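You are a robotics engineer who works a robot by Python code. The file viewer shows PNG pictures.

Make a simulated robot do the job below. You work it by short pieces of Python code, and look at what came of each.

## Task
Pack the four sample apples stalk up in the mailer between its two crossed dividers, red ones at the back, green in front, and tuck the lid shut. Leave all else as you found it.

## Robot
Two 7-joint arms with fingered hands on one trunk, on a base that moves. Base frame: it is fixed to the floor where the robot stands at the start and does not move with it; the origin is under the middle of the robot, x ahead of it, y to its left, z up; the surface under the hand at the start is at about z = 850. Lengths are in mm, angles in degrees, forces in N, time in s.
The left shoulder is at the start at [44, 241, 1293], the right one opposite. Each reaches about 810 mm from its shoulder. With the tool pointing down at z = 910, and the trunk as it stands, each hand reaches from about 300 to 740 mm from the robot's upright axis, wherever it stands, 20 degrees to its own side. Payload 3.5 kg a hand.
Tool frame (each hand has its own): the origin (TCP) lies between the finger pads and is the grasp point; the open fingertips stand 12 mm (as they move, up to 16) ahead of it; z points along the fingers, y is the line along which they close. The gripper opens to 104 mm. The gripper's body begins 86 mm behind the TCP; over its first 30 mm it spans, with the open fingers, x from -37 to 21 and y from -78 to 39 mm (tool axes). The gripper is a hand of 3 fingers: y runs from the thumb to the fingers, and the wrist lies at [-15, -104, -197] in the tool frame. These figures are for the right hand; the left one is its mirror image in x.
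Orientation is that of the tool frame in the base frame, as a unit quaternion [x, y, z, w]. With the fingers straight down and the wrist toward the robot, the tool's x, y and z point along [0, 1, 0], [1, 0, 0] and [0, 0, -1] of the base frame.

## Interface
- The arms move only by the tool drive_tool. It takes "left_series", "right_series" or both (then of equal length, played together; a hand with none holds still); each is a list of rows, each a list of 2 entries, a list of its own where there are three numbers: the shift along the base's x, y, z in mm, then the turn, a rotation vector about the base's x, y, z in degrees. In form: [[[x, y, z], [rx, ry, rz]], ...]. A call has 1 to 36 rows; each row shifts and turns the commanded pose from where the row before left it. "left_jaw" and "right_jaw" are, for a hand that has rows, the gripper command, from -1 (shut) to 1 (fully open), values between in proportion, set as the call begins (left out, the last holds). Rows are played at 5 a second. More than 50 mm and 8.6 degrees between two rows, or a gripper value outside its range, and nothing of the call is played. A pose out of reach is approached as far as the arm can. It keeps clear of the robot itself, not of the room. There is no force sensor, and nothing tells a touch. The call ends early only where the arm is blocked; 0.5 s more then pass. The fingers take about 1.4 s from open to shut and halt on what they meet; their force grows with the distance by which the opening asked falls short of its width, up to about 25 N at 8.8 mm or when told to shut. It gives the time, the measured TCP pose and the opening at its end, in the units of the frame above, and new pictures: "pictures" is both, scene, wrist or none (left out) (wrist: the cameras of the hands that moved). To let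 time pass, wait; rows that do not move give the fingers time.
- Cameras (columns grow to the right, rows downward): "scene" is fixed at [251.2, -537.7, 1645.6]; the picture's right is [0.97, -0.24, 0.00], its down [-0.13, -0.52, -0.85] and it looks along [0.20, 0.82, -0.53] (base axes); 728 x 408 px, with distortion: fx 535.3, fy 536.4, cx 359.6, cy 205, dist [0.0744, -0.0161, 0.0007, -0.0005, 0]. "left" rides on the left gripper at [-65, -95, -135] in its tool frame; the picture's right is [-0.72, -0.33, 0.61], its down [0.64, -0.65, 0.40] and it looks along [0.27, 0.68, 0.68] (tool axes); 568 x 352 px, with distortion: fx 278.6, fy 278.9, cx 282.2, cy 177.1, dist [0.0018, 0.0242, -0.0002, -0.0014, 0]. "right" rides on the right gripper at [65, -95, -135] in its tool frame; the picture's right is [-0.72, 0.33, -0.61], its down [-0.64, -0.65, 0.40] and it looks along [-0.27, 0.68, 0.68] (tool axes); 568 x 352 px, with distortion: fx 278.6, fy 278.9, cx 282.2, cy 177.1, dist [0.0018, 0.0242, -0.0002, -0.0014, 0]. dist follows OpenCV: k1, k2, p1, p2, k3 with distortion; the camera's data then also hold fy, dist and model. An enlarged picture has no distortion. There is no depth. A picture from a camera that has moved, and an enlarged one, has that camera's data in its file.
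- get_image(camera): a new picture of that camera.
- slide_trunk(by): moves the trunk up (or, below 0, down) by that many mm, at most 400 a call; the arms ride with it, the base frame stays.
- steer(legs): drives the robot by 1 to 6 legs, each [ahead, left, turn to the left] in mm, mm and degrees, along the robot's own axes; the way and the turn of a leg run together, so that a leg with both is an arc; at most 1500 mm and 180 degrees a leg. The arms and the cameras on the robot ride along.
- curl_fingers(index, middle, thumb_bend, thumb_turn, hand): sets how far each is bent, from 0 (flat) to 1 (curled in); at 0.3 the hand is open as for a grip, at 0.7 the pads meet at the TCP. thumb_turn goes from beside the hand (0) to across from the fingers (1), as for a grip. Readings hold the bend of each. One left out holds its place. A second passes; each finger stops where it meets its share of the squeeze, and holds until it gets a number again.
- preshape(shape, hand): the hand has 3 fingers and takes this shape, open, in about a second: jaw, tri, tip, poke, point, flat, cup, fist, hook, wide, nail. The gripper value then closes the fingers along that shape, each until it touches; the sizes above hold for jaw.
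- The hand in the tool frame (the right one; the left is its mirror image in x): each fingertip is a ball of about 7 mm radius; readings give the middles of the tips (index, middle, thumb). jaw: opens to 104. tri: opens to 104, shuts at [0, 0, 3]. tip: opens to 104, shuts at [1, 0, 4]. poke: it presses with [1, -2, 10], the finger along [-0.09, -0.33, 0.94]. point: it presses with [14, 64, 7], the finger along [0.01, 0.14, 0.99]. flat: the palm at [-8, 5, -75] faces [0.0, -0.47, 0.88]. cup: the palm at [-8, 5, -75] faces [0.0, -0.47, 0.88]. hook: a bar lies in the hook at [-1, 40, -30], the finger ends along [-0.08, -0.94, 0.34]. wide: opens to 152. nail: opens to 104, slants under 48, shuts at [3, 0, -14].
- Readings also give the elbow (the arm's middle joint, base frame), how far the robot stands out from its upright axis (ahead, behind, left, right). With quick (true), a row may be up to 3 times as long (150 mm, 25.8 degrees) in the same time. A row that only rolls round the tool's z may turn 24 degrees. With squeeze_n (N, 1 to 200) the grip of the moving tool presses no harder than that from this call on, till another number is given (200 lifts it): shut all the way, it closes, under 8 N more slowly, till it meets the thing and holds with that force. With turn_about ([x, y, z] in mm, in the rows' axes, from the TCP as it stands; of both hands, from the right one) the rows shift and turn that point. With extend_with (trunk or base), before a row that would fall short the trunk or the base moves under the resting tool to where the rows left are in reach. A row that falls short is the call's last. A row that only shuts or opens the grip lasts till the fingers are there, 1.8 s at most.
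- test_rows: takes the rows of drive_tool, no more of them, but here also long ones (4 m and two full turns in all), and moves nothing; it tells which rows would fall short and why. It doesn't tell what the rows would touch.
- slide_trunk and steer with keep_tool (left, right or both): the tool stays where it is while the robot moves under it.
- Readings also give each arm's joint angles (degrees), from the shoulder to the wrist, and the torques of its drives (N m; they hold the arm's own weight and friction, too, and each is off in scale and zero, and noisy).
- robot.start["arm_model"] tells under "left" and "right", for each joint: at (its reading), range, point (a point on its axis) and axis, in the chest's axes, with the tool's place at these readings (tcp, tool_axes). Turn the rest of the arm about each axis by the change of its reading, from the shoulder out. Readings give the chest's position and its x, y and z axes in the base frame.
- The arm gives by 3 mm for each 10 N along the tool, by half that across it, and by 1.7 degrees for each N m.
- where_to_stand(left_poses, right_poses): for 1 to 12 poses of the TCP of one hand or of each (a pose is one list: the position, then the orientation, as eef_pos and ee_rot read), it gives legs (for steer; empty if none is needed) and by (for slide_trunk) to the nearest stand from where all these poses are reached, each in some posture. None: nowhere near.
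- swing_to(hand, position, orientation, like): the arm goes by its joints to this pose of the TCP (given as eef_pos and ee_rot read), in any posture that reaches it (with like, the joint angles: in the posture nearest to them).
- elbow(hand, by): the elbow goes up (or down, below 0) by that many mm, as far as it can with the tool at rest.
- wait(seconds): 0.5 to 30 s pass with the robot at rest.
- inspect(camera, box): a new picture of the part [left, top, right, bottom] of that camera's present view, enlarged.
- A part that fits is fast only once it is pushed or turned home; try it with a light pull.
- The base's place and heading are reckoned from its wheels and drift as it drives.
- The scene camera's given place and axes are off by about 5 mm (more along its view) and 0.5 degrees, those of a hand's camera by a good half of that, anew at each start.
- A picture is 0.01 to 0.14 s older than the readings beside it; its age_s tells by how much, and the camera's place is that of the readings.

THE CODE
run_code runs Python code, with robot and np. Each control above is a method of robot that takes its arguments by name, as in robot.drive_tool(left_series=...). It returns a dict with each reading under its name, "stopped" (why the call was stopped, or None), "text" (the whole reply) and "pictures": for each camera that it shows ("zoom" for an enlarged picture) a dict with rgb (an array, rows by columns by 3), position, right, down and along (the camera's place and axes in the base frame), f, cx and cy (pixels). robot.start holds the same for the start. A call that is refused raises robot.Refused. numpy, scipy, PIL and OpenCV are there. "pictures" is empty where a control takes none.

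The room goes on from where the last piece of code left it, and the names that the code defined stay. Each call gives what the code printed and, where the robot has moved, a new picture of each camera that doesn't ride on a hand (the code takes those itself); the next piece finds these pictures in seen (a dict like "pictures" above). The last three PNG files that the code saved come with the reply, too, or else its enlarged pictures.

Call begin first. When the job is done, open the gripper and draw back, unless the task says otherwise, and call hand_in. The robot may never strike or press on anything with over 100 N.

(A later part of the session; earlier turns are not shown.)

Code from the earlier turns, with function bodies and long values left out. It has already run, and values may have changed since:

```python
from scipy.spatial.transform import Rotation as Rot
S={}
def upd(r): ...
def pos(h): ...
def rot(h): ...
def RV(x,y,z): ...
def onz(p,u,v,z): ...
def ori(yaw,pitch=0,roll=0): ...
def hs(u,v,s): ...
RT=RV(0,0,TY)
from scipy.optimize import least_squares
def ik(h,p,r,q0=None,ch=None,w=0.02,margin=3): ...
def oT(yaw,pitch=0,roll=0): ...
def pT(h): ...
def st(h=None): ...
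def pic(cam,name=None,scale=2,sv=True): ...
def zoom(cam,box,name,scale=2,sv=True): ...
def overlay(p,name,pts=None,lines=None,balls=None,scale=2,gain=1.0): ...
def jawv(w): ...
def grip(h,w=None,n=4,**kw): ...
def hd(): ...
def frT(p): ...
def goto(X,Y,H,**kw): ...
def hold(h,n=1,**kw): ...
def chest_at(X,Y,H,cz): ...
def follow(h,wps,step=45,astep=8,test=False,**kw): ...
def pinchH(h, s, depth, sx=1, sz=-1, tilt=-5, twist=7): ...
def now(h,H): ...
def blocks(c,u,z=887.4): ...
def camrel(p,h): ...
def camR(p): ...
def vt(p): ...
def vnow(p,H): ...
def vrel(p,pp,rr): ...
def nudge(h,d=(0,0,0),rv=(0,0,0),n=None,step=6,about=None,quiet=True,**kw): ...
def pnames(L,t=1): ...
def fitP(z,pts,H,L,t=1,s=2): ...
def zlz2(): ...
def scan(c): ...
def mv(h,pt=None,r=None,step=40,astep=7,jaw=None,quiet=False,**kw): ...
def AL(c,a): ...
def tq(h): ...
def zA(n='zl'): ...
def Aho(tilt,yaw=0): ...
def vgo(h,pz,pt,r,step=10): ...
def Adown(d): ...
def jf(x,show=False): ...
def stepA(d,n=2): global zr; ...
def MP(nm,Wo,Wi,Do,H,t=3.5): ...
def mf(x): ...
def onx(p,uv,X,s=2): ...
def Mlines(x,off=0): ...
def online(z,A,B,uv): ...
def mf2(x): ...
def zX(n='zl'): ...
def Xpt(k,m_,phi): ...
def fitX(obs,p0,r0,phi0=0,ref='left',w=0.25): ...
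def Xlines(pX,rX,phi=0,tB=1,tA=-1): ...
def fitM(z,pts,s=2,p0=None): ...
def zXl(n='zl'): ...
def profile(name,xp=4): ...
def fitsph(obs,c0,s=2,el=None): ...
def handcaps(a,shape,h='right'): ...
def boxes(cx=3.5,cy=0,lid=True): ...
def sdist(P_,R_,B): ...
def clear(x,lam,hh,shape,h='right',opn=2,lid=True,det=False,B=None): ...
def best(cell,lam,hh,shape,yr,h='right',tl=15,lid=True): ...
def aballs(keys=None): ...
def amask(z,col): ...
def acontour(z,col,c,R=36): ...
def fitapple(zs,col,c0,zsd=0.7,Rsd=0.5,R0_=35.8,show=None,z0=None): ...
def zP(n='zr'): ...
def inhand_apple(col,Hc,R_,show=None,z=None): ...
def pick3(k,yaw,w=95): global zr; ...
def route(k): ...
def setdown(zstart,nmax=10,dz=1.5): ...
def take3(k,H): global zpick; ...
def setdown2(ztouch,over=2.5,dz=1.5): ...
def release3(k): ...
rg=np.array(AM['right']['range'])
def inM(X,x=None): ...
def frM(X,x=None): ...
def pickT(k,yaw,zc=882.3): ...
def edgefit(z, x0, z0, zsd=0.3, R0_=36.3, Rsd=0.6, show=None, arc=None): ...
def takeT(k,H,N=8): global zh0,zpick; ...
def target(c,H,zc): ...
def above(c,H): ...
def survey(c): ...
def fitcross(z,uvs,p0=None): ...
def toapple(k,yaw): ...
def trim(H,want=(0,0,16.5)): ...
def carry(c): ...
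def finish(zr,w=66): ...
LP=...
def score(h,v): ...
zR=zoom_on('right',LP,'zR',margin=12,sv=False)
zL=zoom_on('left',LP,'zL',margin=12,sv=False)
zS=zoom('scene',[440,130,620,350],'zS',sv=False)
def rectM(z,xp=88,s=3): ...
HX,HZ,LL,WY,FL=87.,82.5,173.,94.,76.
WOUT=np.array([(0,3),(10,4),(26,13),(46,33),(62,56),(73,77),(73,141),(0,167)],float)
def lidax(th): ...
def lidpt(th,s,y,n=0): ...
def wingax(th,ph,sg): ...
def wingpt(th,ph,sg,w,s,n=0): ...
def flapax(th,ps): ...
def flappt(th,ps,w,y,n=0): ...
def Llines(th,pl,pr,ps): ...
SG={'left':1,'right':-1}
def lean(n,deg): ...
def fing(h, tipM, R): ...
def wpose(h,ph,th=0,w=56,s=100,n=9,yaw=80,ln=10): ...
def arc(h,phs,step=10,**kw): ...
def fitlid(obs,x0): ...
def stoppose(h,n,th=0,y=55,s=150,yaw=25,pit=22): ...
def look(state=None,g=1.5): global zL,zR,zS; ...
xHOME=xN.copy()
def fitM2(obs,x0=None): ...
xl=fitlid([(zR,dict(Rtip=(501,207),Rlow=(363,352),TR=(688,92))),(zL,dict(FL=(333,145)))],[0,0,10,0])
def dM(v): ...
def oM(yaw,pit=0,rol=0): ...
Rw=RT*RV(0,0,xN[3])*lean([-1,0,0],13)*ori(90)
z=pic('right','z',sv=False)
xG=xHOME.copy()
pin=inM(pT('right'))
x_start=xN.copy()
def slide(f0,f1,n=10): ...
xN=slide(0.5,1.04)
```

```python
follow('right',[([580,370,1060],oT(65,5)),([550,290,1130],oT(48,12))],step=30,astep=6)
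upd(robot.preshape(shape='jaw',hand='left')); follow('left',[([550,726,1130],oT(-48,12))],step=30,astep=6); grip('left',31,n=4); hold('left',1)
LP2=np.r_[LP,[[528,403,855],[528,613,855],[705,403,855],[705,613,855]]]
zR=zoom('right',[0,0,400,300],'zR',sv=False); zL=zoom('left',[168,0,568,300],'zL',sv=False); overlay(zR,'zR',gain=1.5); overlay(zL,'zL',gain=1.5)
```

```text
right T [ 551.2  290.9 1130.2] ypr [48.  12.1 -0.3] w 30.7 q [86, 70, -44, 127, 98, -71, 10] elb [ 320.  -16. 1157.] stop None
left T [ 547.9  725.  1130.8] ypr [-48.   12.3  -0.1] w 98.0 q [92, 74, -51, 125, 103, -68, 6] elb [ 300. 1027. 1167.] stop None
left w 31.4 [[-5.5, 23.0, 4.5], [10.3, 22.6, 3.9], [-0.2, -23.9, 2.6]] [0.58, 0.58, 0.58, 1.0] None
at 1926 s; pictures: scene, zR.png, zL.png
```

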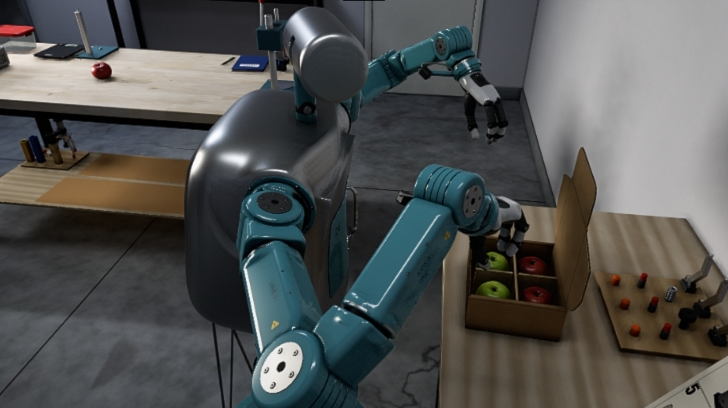

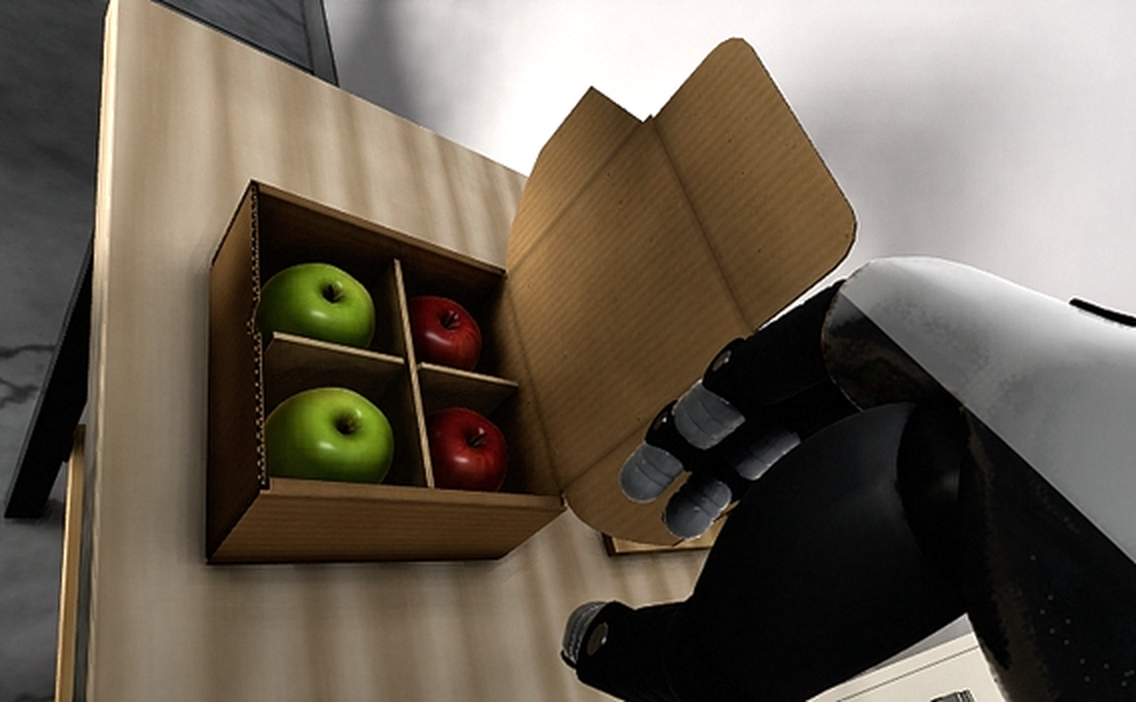

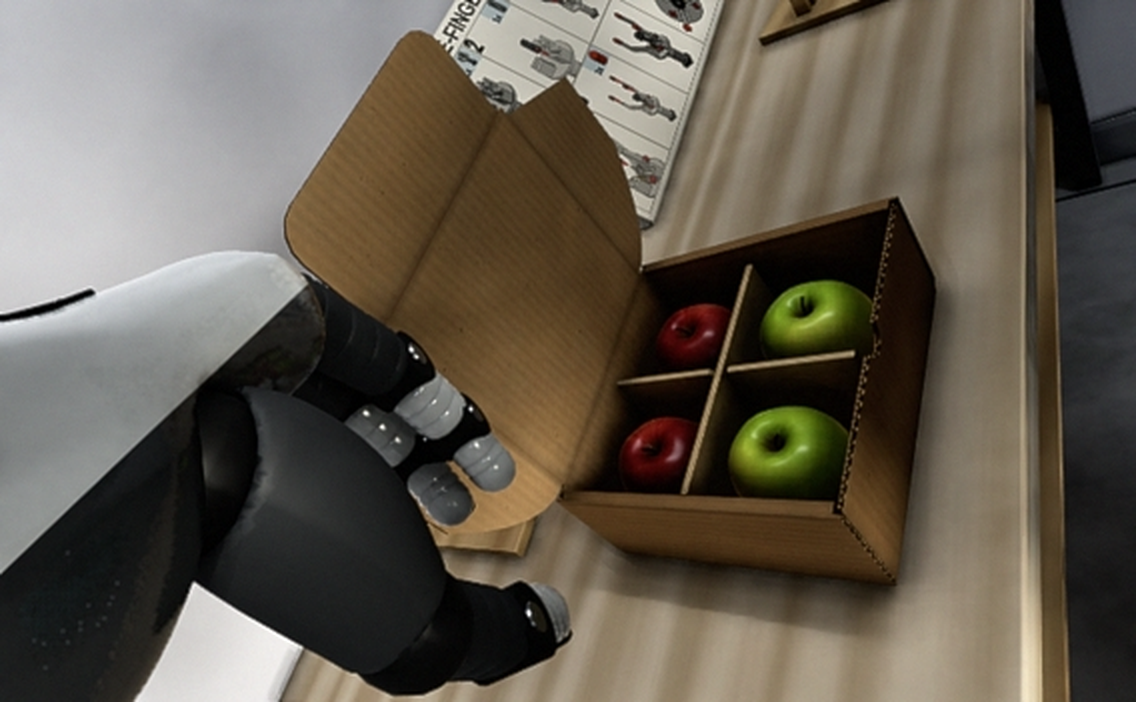

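```python
xR=fitM2([(zR,dict(flot=(252,179),flob=(210,265),frot=(260,492),frob=(206,562),brob=(501,559),brot=(565,508),blot=(507,270)))])
xL=fitM2([(zL,dict(frot=(898,197),frob=(937,285),flot=(840,514),flob=(897,584),blob=(627,552),blot=(556,498),brot=(642,266)))])
xN=(xR+xL)/2; OFFH={'right':xR[:3]-xN[:3],'left':xL[:3]-xN[:3]}; print(OFFH)
xl=fitlid([(zR,dict(Ltip=(592,86),TL=(651,115),FL=(736,37),FR=(857,232))),(zL,dict(Rtip=(565,78),TR=(502,110),FR=(415,30),FL=(285,222)))],[0,0,0,0])
def plate_dist(Pn,org,e1,e2,poly):
    # distance from points to a planar convex polygon
    nrm=np.cross(e1,e2); q=Pn-org; a=q@e1; b=q@e2; h_=q@nrm; poly=np.array(poly,float); A=poly; Bv=np.roll(poly,-1,0)-poly
    ab=np.c_[a,b]; t=np.clip(((ab[:,None]-A)*Bv).sum(2)/(Bv**2).sum(1),0,1); d2=np.linalg.norm(ab[:,None]-A-t[...,None]*Bv,axis=2).min(1)
    cr=Bv[:,0]*(ab[:,None,1]-A[:,1])-Bv[:,1]*(ab[:,None,0]-A[:,0]); ins=(cr>=0).all(1)|(cr<=0).all(1)
    return np.hypot(np.where(ins,0,d2),h_)-1.8
def lid_dists(Pn,th,pl,pr,ps):
    a,m=lidax(th); ey=np.array([0,1.,0]); o={}
    o['lid']=plate_dist(Pn,lidpt(th,0,0),a,ey,[(0,WY),(LL,WY),(LL,-WY),(0,-WY)])
    o['flap']=plate_dist(Pn,lidpt(th,LL,0),flapax(th,ps)[0],ey,[(0,90),(60,90),(76,74),(76,-74),(60,-90),(0,-90)])
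    for nm,p,sg in (('L',pl,1),('R',pr,-1)): o[nm]=plate_dist(Pn,lidpt(th,0,sg*WY),wingax(th,p,sg)[0],a,WOUT)
    return o
for sh in ('jaw','tip'):
    P_,R_=handcaps(22,sh); print(sh,P_[[0,4,9,14,15,19,24,29,30,34,39,44]].round(0).tolist())
```

```text
mailer [625.8 507.7 856.6  -2.6] rms 0.75 shift from home [ 8.6 -0.1  3.  -2.4]
mailer [625.  509.1 854.6  -2.5] rms 0.69 shift from home [ 7.7  1.3  0.9 -2.3]
{'right': array([ 0.41, -0.71,  1.03]), 'left': array([-0.41,  0.71, -1.03])}
lid th,phL,phR,psi [-0.8 -0.6 -1.   0.8] rms 1.94
jaw [[6.0, 22.0, 4.0], [9.0, 32.0, -9.0], [11.0, 40.0, -35.0], [13.0, 28.0, -80.0], [-11.0, 22.0, 4.0], [-16.0, 36.0, -8.0], [-19.0, 50.0, -36.0], [-17.0, 32.0, -80.0], [0.0, -22.0, 3.0], [0.0, -34.0, -18.0], [0.0, -39.0, -52.0], [0.0, -35.0, -85.0]]
tip [[0.0, 22.0, 4.0], [4.0, 30.0, -10.0], [8.0, 38.0, -36.0], [13.0, 28.0, -80.0], [-9.0, -4.0, -47.0], [-11.0, 1.0, -31.0], [-14.0, 30.0, -30.0], [-17.0, 30.0, -80.0], [0.0, -22.0, 3.0], [0.0, -34.0, -18.0], [0.0, -39.0, -52.0], [0.0, -35.0, -85.0]]
at 1926 s; pictures: none, as the robot has not moved
```

```python
def dense(a):
    P_,R_=handcaps(a,'jaw'); out=[];rr=[];lab=[]
    for f,l in ((range(0,15),'I'),(range(15,30),'M'),(range(30,45),'T')):
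        f=list(f)
        for i,j in zip(f[:-1],f[1:]):
            for t in (0,0.5): out.append(P_[i]+(P_[j]-P_[i])*t); rr.append(R_[i]+(R_[j]-R_[i])*t); lab.append(l)
    for i in range(45,len(P_)): out.append(P_[i]); rr.append(R_[i]); lab.append('B')
    return np.array(out),np.array(rr),np.array(lab)
def forkR(v): return Rot.from_rotvec([v[4],v[5],0],degrees=True)*ori(v[3])
def fork(ph,a=23,th=0,v0=None,wT=62,sT=122,det=False,lx=0,ly=0):
    P_,R_,lab=dense(a); u,no=wingax(th,ph,-1); al,m=lidax(th); org=lidpt(th,0,-WY); Rl=RV(0,-th,0)
    iT=np.where(lab=='T')[0]; iM=np.where(lab=='M')[0]; iI=np.where(lab=='I')[0]; iB=np.where(lab=='B')[0]
    def ev(v):
        R=Rl*forkR(v); W_=v[:3]+R.apply(P_); D=lid_dists(W_,th,ph,ph,0); D={k:d-R_ for k,d in D.items()}; return R,W_,D
    def f(v):
        R,W_,D=ev(v); q=W_-org; nT=q[iT[0]]@no; nM=q[iM[0]]@no
        r=[2*(nT-10),2*(nM+9),0.7*(q[iT[0]]@u-wT),0.7*(q[iT[0]]@al-sT)]
        r+=list(np.minimum(D['R'][iT[3:]]+0.3,0))+list(np.minimum(D['R'][iM[3:]]+0.3,0))+list(np.minimum(D['R'][np.r_[iI,iB]]-2,0))
        r+=list(np.minimum(D['lid']-4,0))+list(np.minimum(D['flap']-5,0))
        r+=[0.3*max(W_[iB[4]][1]+45,0),0.3*max(W_[iB[3]][1]+70,0),0.08*(v[4]-lx),0.08*(v[5]-ly)]
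        return np.array(r)
    if v0 is None: v0=np.r_[wingpt(th,ph,-1,42,sT+3),128-ph,0,0]
    v=least_squares(f,v0).x; R,W_,D=ev(v); q=W_-org
    if det: print(ph,v.round(1),'wT,wM',(q[[iT[0],iM[0]]]@u).round(),'s',(q[[iT[0],iM[0]]]@al).round(),'n',(q[[iT[0],iM[0]]]@no).round(1),'clr',{k:round(d.min(),1) for k,d in D.items() if k!='L'},'cam y',W_[iB[4]][1].round(),'wr',W_[iB[3]].round())
    return v
FK={}
for ph in (0,15,30,45,60,75,90,105,120,135): FK[ph]=fork(ph,det=True,lx=8,ly=-8)
```

```text
0 [  82.7 -138.1  208.1  127.     8.    -8. ] wT,wM [62. 19.] s [122. 124.] n [10. -9.] clr {'lid': np.float64(6.8), 'flap': np.float64(15.3), 'R': np.float64(0.2)} cam y -271.0 wr [ 130. -239.  401.]
15 [  71.5 -135.7  209.2  111.9    8.    -8. ] wT,wM [62. 19.] s [122. 127.] n [10. -9.] clr {'lid': np.float64(6.6), 'flap': np.float64(12.7), 'R': np.float64(0.2)} cam y -265.0 wr [  97. -254.  397.]
30 [  61.3 -130.5  210.2   97.     8.    -8. ] wT,wM [62. 19.] s [122. 128.] n [10. -9.] clr {'lid': np.float64(6.3), 'flap': np.float64(9.0), 'R': np.float64(0.2)} cam y -250.0 wr [  62. -259.  393.]
45 [  52.7 -122.8  211.1   82.1    8.1   -8.4] wT,wM [62. 19.] s [122. 130.] n [10. -9.] clr {'lid': np.float64(5.1), 'flap': np.float64(5.0), 'R': np.float64(0.2)} cam y -225.0 wr [  26. -254.  389.]
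60 [  45.7 -113.4  212.9   67.3    9.6  -13.7] wT,wM [62. 20.] s [122. 134.] n [10. -9.] clr {'lid': np.float64(5.2), 'flap': np.float64(5.0), 'R': np.float64(0.2)} cam y -196.0 wr [ -24. -246.  379.]
75 [  38.8 -105.7  210.7   57.    28.5   29.6] wT,wM [68. 27.] s [123. 121.] n [ 11.6 -12. ] clr {'lid': np.float64(-8.6), 'flap': np.float64(2.8), 'R': np.float64(-2.8)} cam y -219.0 wr [  82. -285.  337.]
90 [ 37.5 -92.7 209.   41.4  31.   19.7] wT,wM [68. 27.] s [122. 119.] n [ 11.9 -11.5] clr {'lid': np.float64(-8.9), 'flap': np.float64(2.3), 'R': np.float64(-2.1)} cam y -183.0 wr [  29. -267.  348.]
105 [ 39.7 -77.1 192.9  32.7 -18.   15.3] wT,wM [65. 28.] s [116.  99.] n [ 12.4 -10.9] clr {'lid': np.float64(-9.5), 'flap': np.float64(-10.4), 'R': np.float64(0.3)} cam y -28.0 wr [ 17. -79. 415.]
120 [ 48.2 -68.4 202.3  35.2 -19.5   7. ] wT,wM [56. 26.] s [124. 112.] n [ 18.  -16.8] clr {'lid': np.float64(-8.6), 'flap': np.float64(-5.0), 'R': np.float64(8.0)} cam y -23.0 wr [ -2. -69. 420.]
135 [ 73.7 -75.9 208.1  -9.4  24.8  -6.3] wT,wM [42. -2.] s [122. 118.] n [  8.7 -10.1] clr {'lid': np.float64(-0.6), 'flap': np.float64(4.8), 'R': np.float64(-1.1)} cam y -58.0 wr [ -52. -154.  375.]
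at 1926 s; pictures: none, as the robot has not moved
```

```python
FK={}; v=None
for ph in range(0,141,10):
    if v is not None:
        v=v.copy(); v[3]-=10; v[:3]+=wingpt(0,ph,-1,42,0)-wingpt(0,ph-10,-1,42,0)
    v=fork(ph,a=21,v0=v,det=True,lx=8+max(ph-60,0)*0.15,ly=-8-ph*0.12,wT=63,sT=122); FK[ph]=v
```

```text
0 [  82.9 -141.5  207.8  130.5    8.    -8. ] wT,wM [63. 24.] s [122. 124.] n [10. -9.] clr {'lid': np.float64(10.4), 'flap': np.float64(18.8), 'R': np.float64(0.2)} cam y -274.0 wr [ 134. -238.  402.]
10 [  74.7 -140.1  208.2  120.4    8.    -9.2] wT,wM [63. 24.] s [122. 125.] n [10. -9.] clr {'lid': np.float64(10.5), 'flap': np.float64(18.2), 'R': np.float64(0.2)} cam y -272.0 wr [ 109. -249.  400.]
20 [  66.9 -137.4  208.8  110.3    8.   -10.4] wT,wM [63. 24.] s [122. 126.] n [10. -9.] clr {'lid': np.float64(10.7), 'flap': np.float64(17.3), 'R': np.float64(0.2)} cam y -266.0 wr [  82. -257.  397.]
30 [  59.6 -133.5  209.5  100.3    8.   -11.6] wT,wM [63. 24.] s [122. 128.] n [10. -9.] clr {'lid': np.float64(11.0), 'flap': np.float64(16.0), 'R': np.float64(0.2)} cam y -256.0 wr [  54. -260.  393.]
40 [  53.1 -128.3  210.3   90.3    8.   -12.8] wT,wM [63. 25.] s [122. 129.] n [10. -9.] clr {'lid': np.float64(11.2), 'flap': np.float64(14.5), 'R': np.float64(0.2)} cam y -240.0 wr [  26. -259.  390.]
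50 [  47.5 -122.1  211.1   80.3    8.   -14. ] wT,wM [63. 25.] s [122. 131.] n [10. -9.] clr {'lid': np.float64(11.3), 'flap': np.float64(12.9), 'R': np.float64(0.2)} cam y -221.0 wr [  -1. -253.  385.]
60 [  43.  -115.1  211.9   70.5    8.   -15.2] wT,wM [63. 25.] s [122. 132.] n [10. -9.] clr {'lid': np.float64(11.1), 'flap': np.float64(11.3), 'R': np.float64(0.2)} cam y -199.0 wr [ -26. -244.  381.]
70 [  39.7 -107.5  213.2   61.1    9.5  -16.4] wT,wM [63. 26.] s [122. 135.] n [10. -9.] clr {'lid': np.float64(10.0), 'flap': np.float64(9.7), 'R': np.float64(0.2)} cam y -178.0 wr [ -49. -236.  373.]
80 [ 37.6 -99.5 214.3  52.   11.  -17.6] wT,wM [63. 27.] s [122. 136.] n [10. -9.] clr {'lid': np.float64(8.8), 'flap': np.float64(8.0), 'R': np.float64(0.2)} cam y -156.0 wr [ -69. -224.  366.]
90 [ 37.1 -91.2 215.2  43.   12.5 -18.8] wT,wM [63. 27.] s [122. 138.] n [10. -9.] clr {'lid': np.float64(7.0), 'flap': np.float64(6.0), 'R': np.float64(0.2)} cam y -133.0 wr [ -85. -211.  359.]
100 [ 37.7 -82.9 216.3  34.4  14.2 -21.2] wT,wM [63. 28.] s [122. 139.] n [10. -9.] clr {'lid': np.float64(6.2), 'flap': np.float64(5.0), 'R': np.float64(0.2)} cam y -110.0 wr [-102. -196.  349.]
110 [ 39.6 -74.8 217.4  26.3  15.8 -24.8] wT,wM [63. 29.] s [122. 141.] n [10. -9.] clr {'lid': np.float64(5.6), 'flap': np.float64(5.0), 'R': np.float64(-0.2)} cam y -88.0 wr [-117. -179.  337.]
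120 [ 43.  -66.7 218.1  17.7  13.4 -29.2] wT,wM [63. 30.] s [122. 143.] n [10.  -9.1] clr {'lid': np.float64(4.6), 'flap': np.float64(5.0), 'R': np.float64(-0.3)} cam y -58.0 wr [-132. -150.  329.]
130 [ 46.  -58.8 220.7  14.   15.7 -38.1] wT,wM [63. 34.] s [122. 148.] n [10.1 -9.3] clr {'lid': np.float64(5.8), 'flap': np.float64(6.9), 'R': np.float64(-0.7)} cam y -45.0 wr [-147. -138.  300.]
140 [ 50.1 -51.8 222.6  13.5  23.1 -46.4] wT,wM [63. 38.] s [122. 152.] n [10.1 -9.1] clr {'lid': np.float64(5.6), 'flap': np.float64(6.0), 'R': np.float64(-0.6)} cam y -45.0 wr [-150. -142.  262.]
at 1926 s; pictures: none, as the robot has not moved
```

```python
FK={}; v=None
for ph in range(0,141,10):
    if v is not None:
        v=v.copy(); v[3]-=10; v[:3]+=wingpt(0,ph,-1,42,0)-wingpt(0,ph-10,-1,42,0)
    v=fork(ph,a=21,v0=v,lx=8+max(ph-60,0)*0.15,ly=-10-ph*0.11,wT=62,sT=120-ph*0.06); FK[ph]=v
from scipy.interpolate import interp1d
FKI=interp1d(list(FK),np.array(list(FK.values())),axis=0,fill_value='extrapolate')
MIR=np.diag([1.,-1,1]); MT=np.diag([-1.,1,1])
def Mpose(h,pM,RM):
    # right-hand pose in the mailer frame, mirrored for the left
    pM=np.array(pM,float); Rm=RM.as_matrix()
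    if h=='left': pM=MIR@pM; Rm=MIR@Rm@MT
    return frM(pM)+OFFH[h],RT*RV(0,0,xN[3])*Rot.from_matrix(Rm)
def fpose(h,ph,up=0,dyaw=0):
    v=FKI(ph).copy(); v[3]+=dyaw; return Mpose(h,v[:3]+[0,0,up],forkR(v))
for X,cz in ((118,1167),(150,1167),(150,1230),(130,1230)):
    ch=chest_at(X,503,0,cz)
    for h in ('right','left'):
        q=np.array(S[h+'_joint angles']); out=[]
        for ph,up in ((0,45),(0,0),(30,0),(60,0),(90,0),(110,0),(130,0)):
            p,r=fpose(h,ph,up); q,e=ik(h,frT(p),r,q,ch); out.append((int(np.minimum(q-rg[:,0],rg[:,1]-q).min()),int(q[3]),round(e)))
        print(X,cz,h,out)
```

```text
118 1167 right [(3, 41, 0), (7, 47, 0), (28, 82, 0), (37, 106, 0), (23, 120, 0), (17, 126, 0), (12, 131, 0)]
118 1167 left [(3, 17, 1), (10, 31, 0), (39, 74, 0), (43, 100, 0), (27, 116, 0), (19, 124, 0), (13, 130, 0)]
150 1167 right [(5, 59, 0), (8, 63, 0), (28, 92, 0), (29, 114, 0), (15, 128, 0), (10, 133, 0), (6, 137, 0)]
150 1167 left [(3, 48, 0), (5, 54, 0), (27, 85, 0), (34, 109, 0), (19, 124, 0), (12, 131, 0), (6, 137, 0)]
150 1230 right [(10, 56, 0), (13, 58, 0), (34, 89, 0), (32, 111, 0), (19, 124, 0), (14, 129, 0), (13, 130, 0)]
150 1230 left [(7, 44, 0), (11, 47, 0), (34, 81, 0), (38, 105, 0), (23, 120, 0), (16, 127, 0), (13, 130, 0)]
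130 1230 right [(9, 45, 0), (12, 47, 0), (33, 82, 0), (37, 106, 0), (24, 119, 0), (19, 124, 0), (17, 126, 0)]
130 1230 left [(5, 26, 0), (9, 31, 0), (33, 74, 0), (43, 100, 0), (28, 115, 0), (21, 122, 0), (18, 125, 0)]
at 1926 s; pictures: none, as the robot has not moved
```

```python
upd(robot.slide_trunk(by=62)); goto(145,505,hd()); st()
grip('right',28,n=3,squeeze_n=20); grip('left',28,n=3,squeeze_n=20)
```

```text
base T [147.12 502.32] 0.40968827711146716 out [482.0, 240.0, 583.0, 576.0] chest z 1226.8
left T [ 575.   731.7 1191.8] ypr [-48.   12.2  -0.1] w 31.2 q [74, 65, -32, 121, 97, -78, 6] elb [ 344. 1015. 1194.] stop None
right T [ 576.9  293.4 1192.1] ypr [48.  11.9 -0.3] w 30.5 q [73, 62, -31, 123, 94, -80, 9] elb [ 358.    6. 1186.] stop None
right w 28.5 [[5.1, 21.6, 4.1], [-10.4, 21.0, 4.4], [0.2, -22.1, 2.7]] [0.59, 0.59, 0.58, 1.0] None
left w 29.6 [[-6.3, 20.1, 3.6], [11.2, 21.5, 4.1], [0.0, -22.0, 3.9]] [0.59, 0.59, 0.59, 1.0] None
at 1931 s; pictures: scene
```

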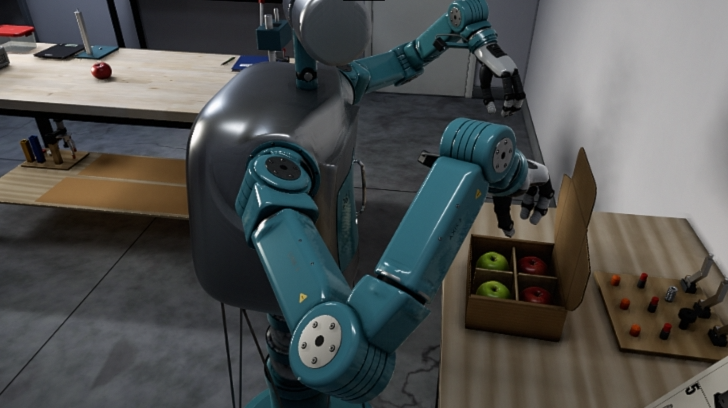

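```python
def follow2(wps,step=15,astep=4,start=None,test=False,**kw):
    cur={h:((pos(h),rot(h)) if start is None else (frT(start[h][0]),start[h][1])) for h in SG}; rows={h:[] for h in SG}
    for wp in wps:
        d={h:frT(np.array(wp[h][0],float))-cur[h][0] for h in SG}; rv={h:(wp[h][1]*cur[h][1].inv()).as_rotvec(degrees=True) for h in SG}
        n=int(np.ceil(max([np.linalg.norm(d[h])/step for h in SG]+[np.linalg.norm(rv[h])/astep for h in SG]+[1])))
        for h in SG: rows[h]+=[[(d[h]/n).tolist(),(rv[h]/n).tolist()]]*n; cur[h]=(frT(np.array(wp[h][0],float)),wp[h][1])
    if test: print(robot.test_rows(left_series=rows['left'][:36],right_series=rows['right'][:36])['text']); return
    for i in range(0,len(rows['left']),36):
        res=upd(robot.drive_tool(left_series=rows['left'][i:i+36],right_series=rows['right'][i:i+36],**kw)); bad=[l for l in res['text'].split('\n') if 'reach' in l]
        if bad or res['stopped']: print('!!',bad,res['stopped']); st(); raise RuntimeError('short')
def F2(ph,up=0,dyaw=0,out=0): 
    o={}
    for h in SG:
        p,r=fpose(h,ph,up,dyaw); o[h]=(p+dM([0,SG[h]*out,0]),r)
    return o
def hold2(n=1,**kw): return upd(robot.drive_tool(left_series=[[[0,0,0],[0,0,0]]]*n,right_series=[[[0,0,0],[0,0,0]]]*n,**kw))
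hold2(3,left_jaw=jawv(42),right_jaw=jawv(42))
wp=[F2(40,60,0,45),F2(0,48,3,15),F2(0,42,3,0)]
follow2(wp,step=25,astep=6,test=True)
follow2(wp,step=25,astep=6); hold2(2); st(); look((0,0,0,0))
```

```text
every row is in reach
left fingertips at the last pose, as now bent (base frame): [[892.0, 263.0, 1097.0], [898.0, 247.0, 1101.0], [948.0, 275.0, 1100.0]]
right fingertips at the last pose, as now bent (base frame): [[774.0, 45.0, 1098.0], [790.0, 50.0, 1101.0], [794.0, -8.0, 1101.0]]
left T [ 714.4  644.  1103.9] ypr [-135.9   -1.2   12.9] w 41.8 q [93, 13, -51, 37, 97, -112, -109] elb [ 504.  792. 1229.] stop None
right T [ 700.5  363.2 1103.3] ypr [131.   -0.9 -12.7] w 40.6 q [90, 20, -54, 52, 103, -107, -97] elb [ 498.  179. 1209.] stop None
at 1936 s; pictures: scene, zL.png, zR.png, zS.png
```

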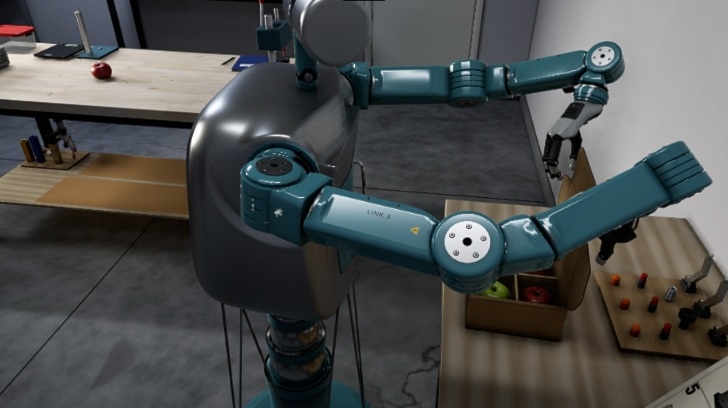

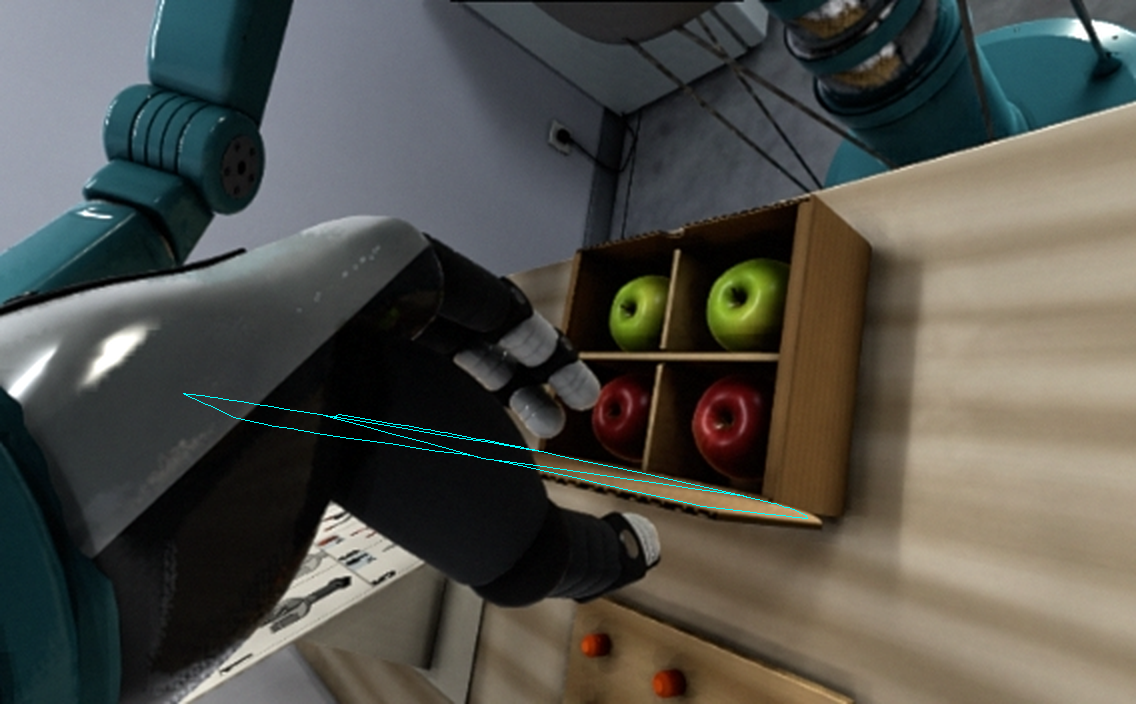

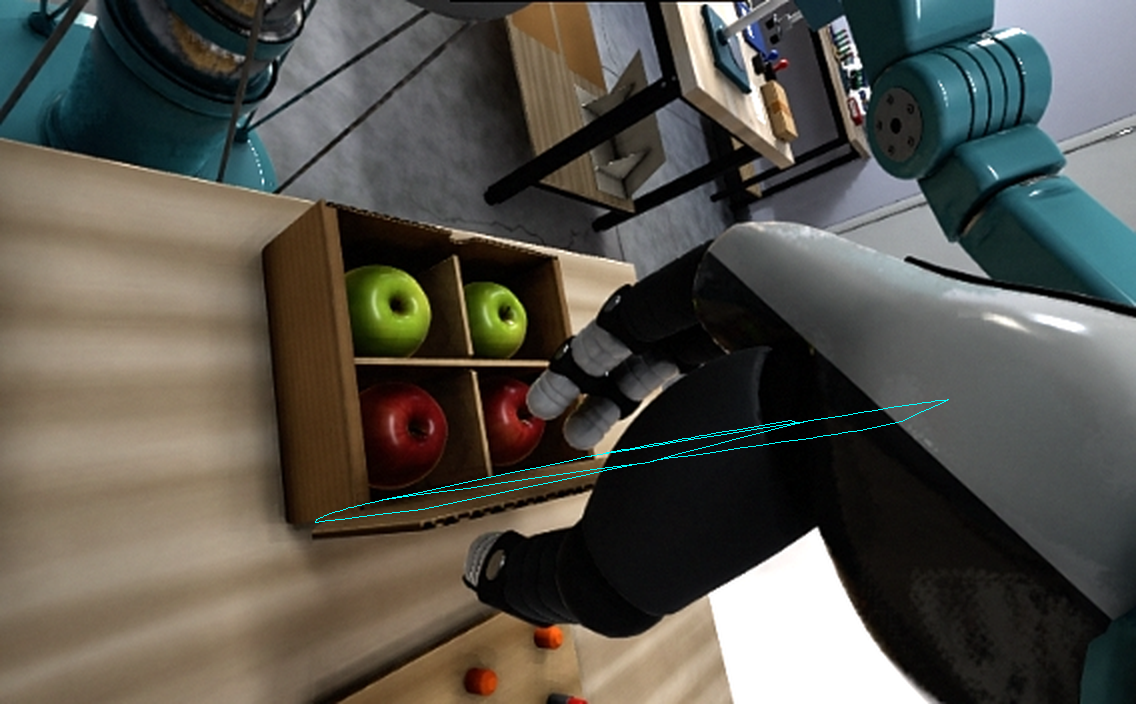

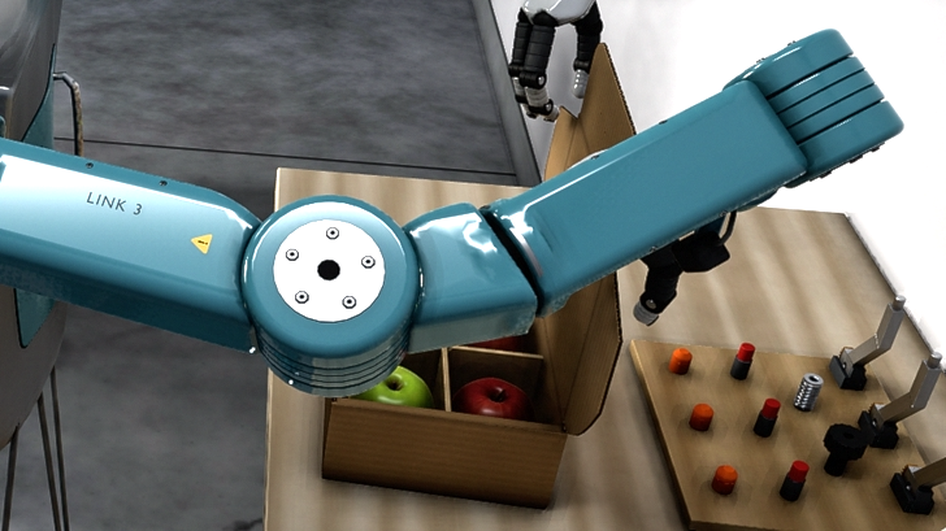

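```python
xR=fitM2([(zR,dict(frot=(319,200),frob=(262,251),brob=(288,523),flot=(556,256)))])
xL=fitM2([(zL,dict(flot=(817,194),flob=(872,245),blob=(843,517),frot=(578,251)))])
for z,x,uvs in ((zR,xR,[((421,526),141),((314,536),77)]),(zL,xL,[((712,516),141),((821,524),77)])):
    for uv,s in uvs: X=onz(z,*hs(*uv,2),x[2]+HZ+s); print(z['cam'],'own',inM(X,x).round(1),'old',inM(X).round(1))
```

```text
mailer [627.3 507.2 853.8  -2.3] rms 0.48 shift from home [10.1 -0.5  0.1 -2. ]
mailer [625.7 513.8 854.   -2.7] rms 0.71 shift from home [ 8.4  6.1  0.3 -2.4]
right own [  88.6 -166.6  223.5] old [  91.5 -167.1  221.7]
right own [  88.8 -166.5  159.5] old [  91.7 -167.1  157.7]
left own [ 88.9 164.1 223.5] old [ 89.1 169.5 221.9]
left own [ 87.6 165.8 159.5] old [ 87.8 171.2 157.9]
at 1936 s; pictures: none, as the robot has not moved
```

```python
XH={'right':xR.copy(),'left':xL.copy()}; xN=(xR+xL)/2; HX=88.3
for k in FK: FK[k][0]+=1.3
FKI=interp1d(list(FK),np.array(list(FK.values())),axis=0,fill_value='extrapolate')
def Mpose(h,pM,RM):
    pM=np.array(pM,float); Rm=RM.as_matrix()
    if h=='left': pM=MIR@pM; Rm=MIR@Rm@MT
    return frM(pM,XH[h]),RT*RV(0,0,xN[3])*Rot.from_matrix(Rm)
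def withx(h,fn):
    global xN
    keep=xN; xN=XH[h]
    try: return fn()
    finally: xN=keep
def look2(state=None,g=1.5,box=True):
    global zL,zR,zS
    zL=pic('left','zL',sv=False); zS=zoom('scene',[440,130,620,350],'zS',sv=False); zR=pic('right','zR',sv=False)
    for h,z,nm in (('left',zL,'zL'),('right',zR,'zR')):
        L=withx(h,lambda:(Llines(*state) if state is not None else [])+(Mlines(XH[h])[:1]+Mlines(XH[h])[2:3] if box else []))
        overlay(z,nm,lines=L,gain=g)
    overlay(zS,'zS',gain=g,scale=1.3)
def vstart(): return {'left':(vt(zL)[0],RT*vt(zL)[1]),'right':(vt(zR)[0],RT*vt(zR)[1])}
follow2([F2(0,38,3),F2(0,0,3)],step=7,start=vstart()); hold2(3,left_jaw=jawv(29),right_jaw=jawv(29)); hold2(1); st(); print(S['left_fingertips'],S['right_fingertips']); look2((0,0,0,0))
```

```text
left T [ 716.7  651.4 1059.3] ypr [-135.9   -1.2   12.9] w 28.8 q [88, 14, -51, 39, 95, -109, -111] elb [ 500.  800. 1198.] stop None
right T [ 705.9  365.6 1061.4] ypr [131.   -1.  -12.6] w 28.6 q [85, 21, -54, 53, 101, -104, -99] elb [ 495.  180. 1187.] stop None
[[-6.1, 21.1, 4.1], [11.4, 22.3, 4.4], [-0.2, -22.7, 2.5]] [[6.5, 21.8, 4.0], [-11.9, 22.3, 3.8], [-0.5, -21.2, 2.7]]
at 1940 s; pictures: scene, zL.png, zR.png, zS.png
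```

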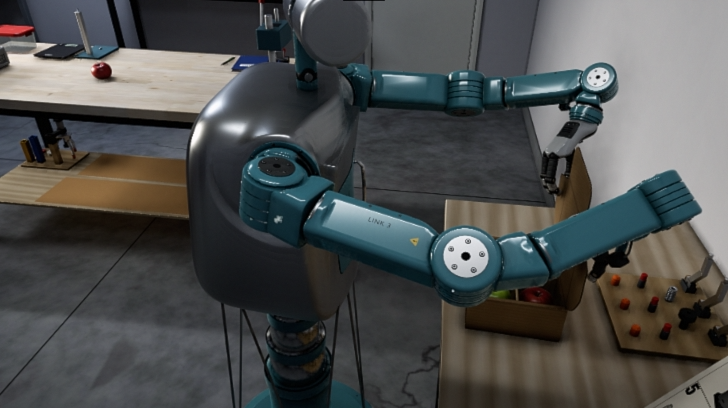

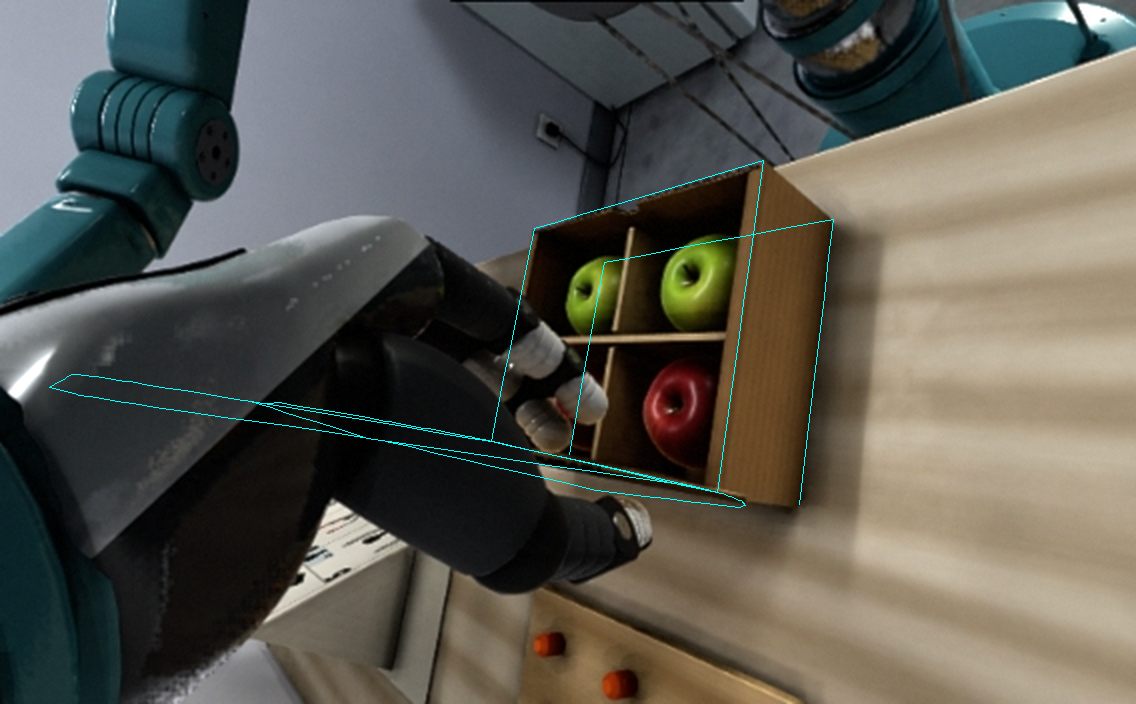

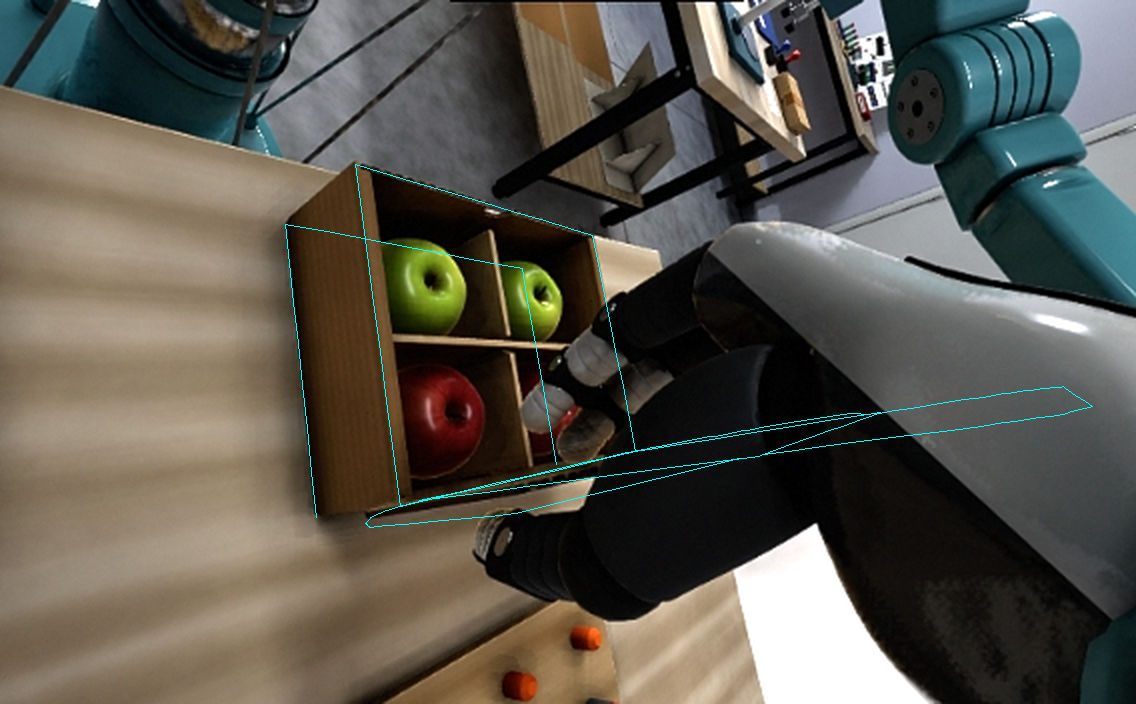

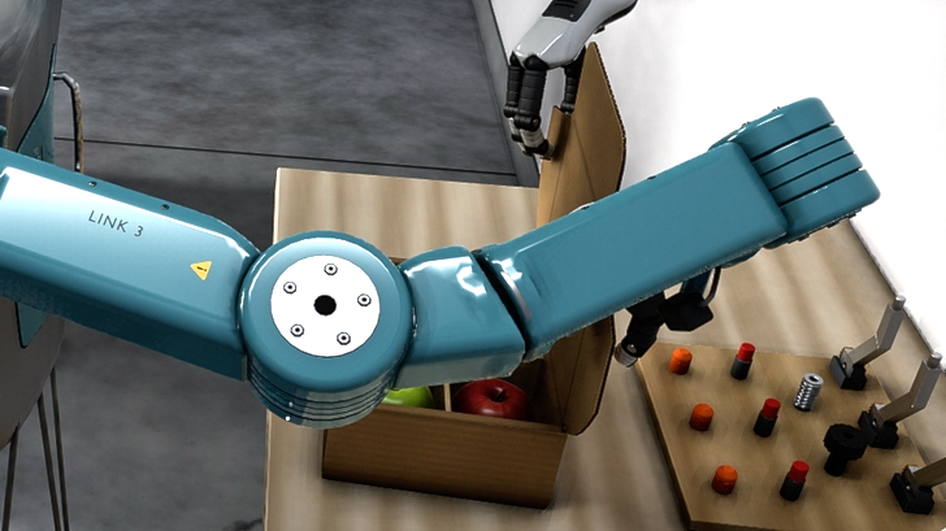

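```python
PH=0; DY=3
def forkto(ph,dy=0,step=5):
    global PH,DY
    n=int(np.ceil(abs(ph-PH)/10)) or 1
    wps=[F2(PH+(ph-PH)*t,0,DY+(dy-DY)*t) for t in np.linspace(0,1,n+1)[1:]]
    follow2(wps,step=step,astep=3.5,start=F2(PH,0,DY)); PH,DY=ph,dy; hold2(1); st(); print(S['left_fingertips'],S['right_fingertips'])
forkto(20,2); look2((0,20,20,0))
```

```text
left T [ 700.7  647.9 1060. ] ypr [-115.3    2.4   14.4] w 28.7 q [78, 27, -48, 67, 99, -95, -83] elb [ 473.  861. 1156.] stop None
right T [ 688.9  368.9 1060.2] ypr [110.4   2.7 -14.7] w 28.8 q [76, 31, -49, 77, 99, -89, -74] elb [ 465.  125. 1148.] stop None
[[-6.1, 21.1, 4.1], [11.4, 22.3, 4.4], [-0.4, -22.0, 2.3]] [[6.5, 21.8, 4.0], [-11.9, 22.3, 3.8], [-0.3, -23.0, 3.0]]
at 1943 s; pictures: scene, zL.png, zR.png, zS.png
```

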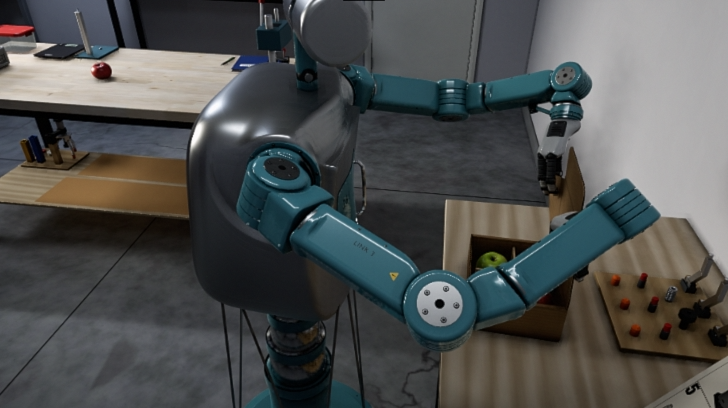

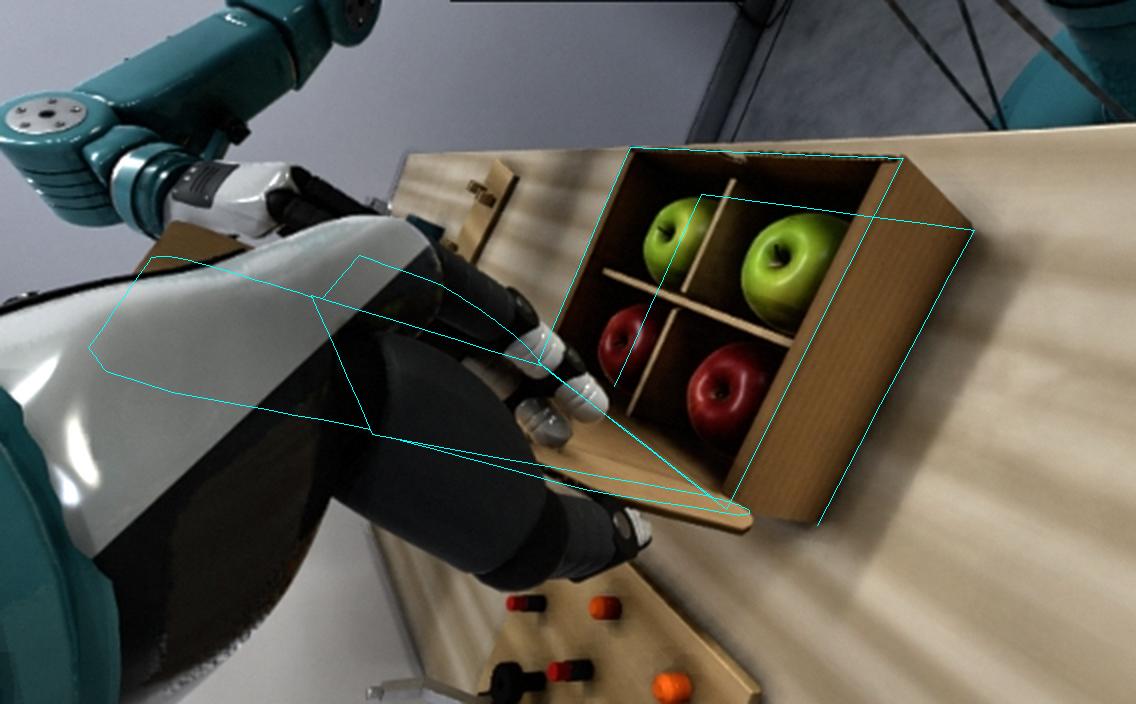

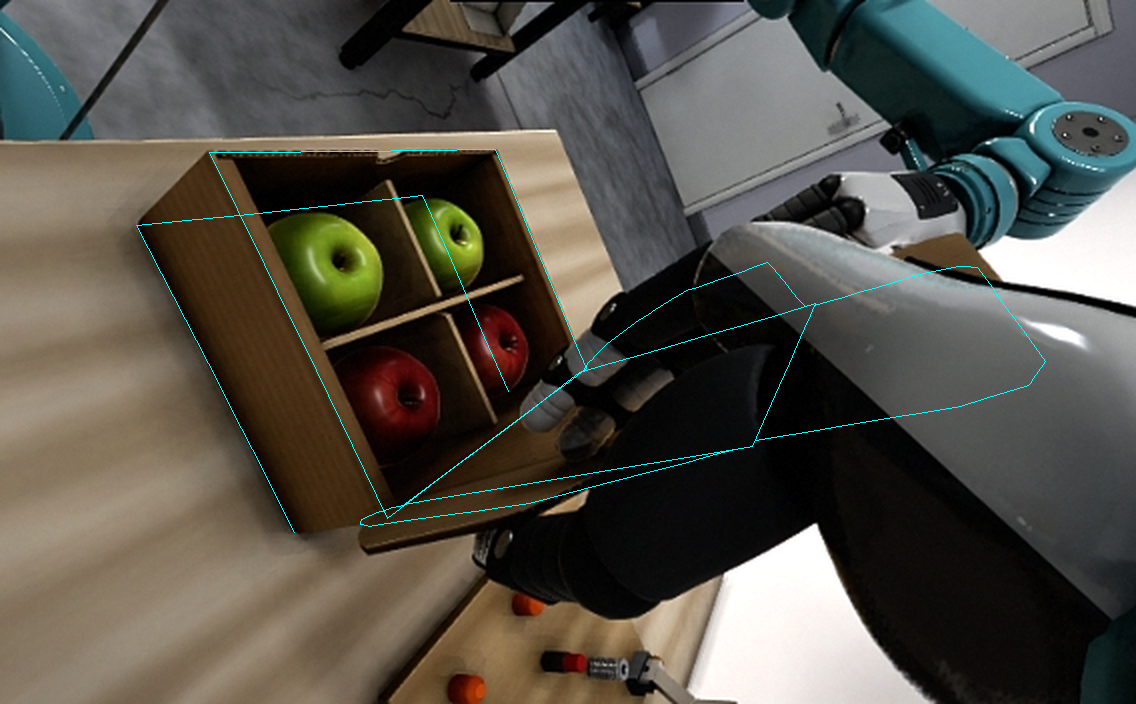

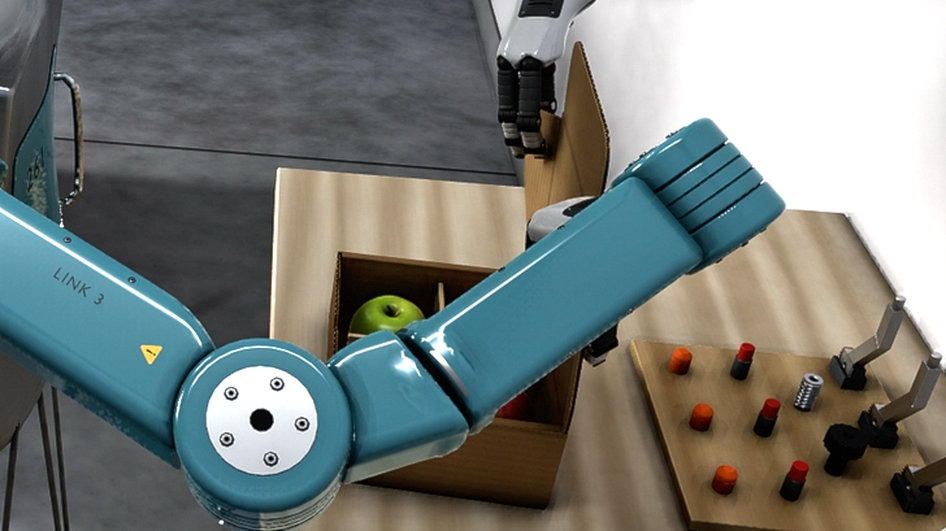

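```python
forkto(42,-2); look2((0,42,42,0))
```

```text
left T [ 685.   638.4 1058.6] ypr [-90.2   9.   14. ] w 28.2 q [68, 36, -44, 90, 92, -77, -52] elb [ 438.  911. 1121.] stop None
right T [ 674.4  381.  1060.8] ypr [ 85.3   9.1 -14.4] w 28.6 q [69, 41, -48, 98, 90, -70, -42] elb [ 430.   87. 1129.] stop None
[[-6.1, 21.1, 4.1], [11.4, 22.3, 4.4], [-0.4, -22.0, 2.3]] [[6.5, 21.8, 4.0], [-11.9, 22.3, 3.8], [0.5, -21.9, 2.2]]
at 1945 s; pictures: scene, zL.png, zR.png, zS.png
```

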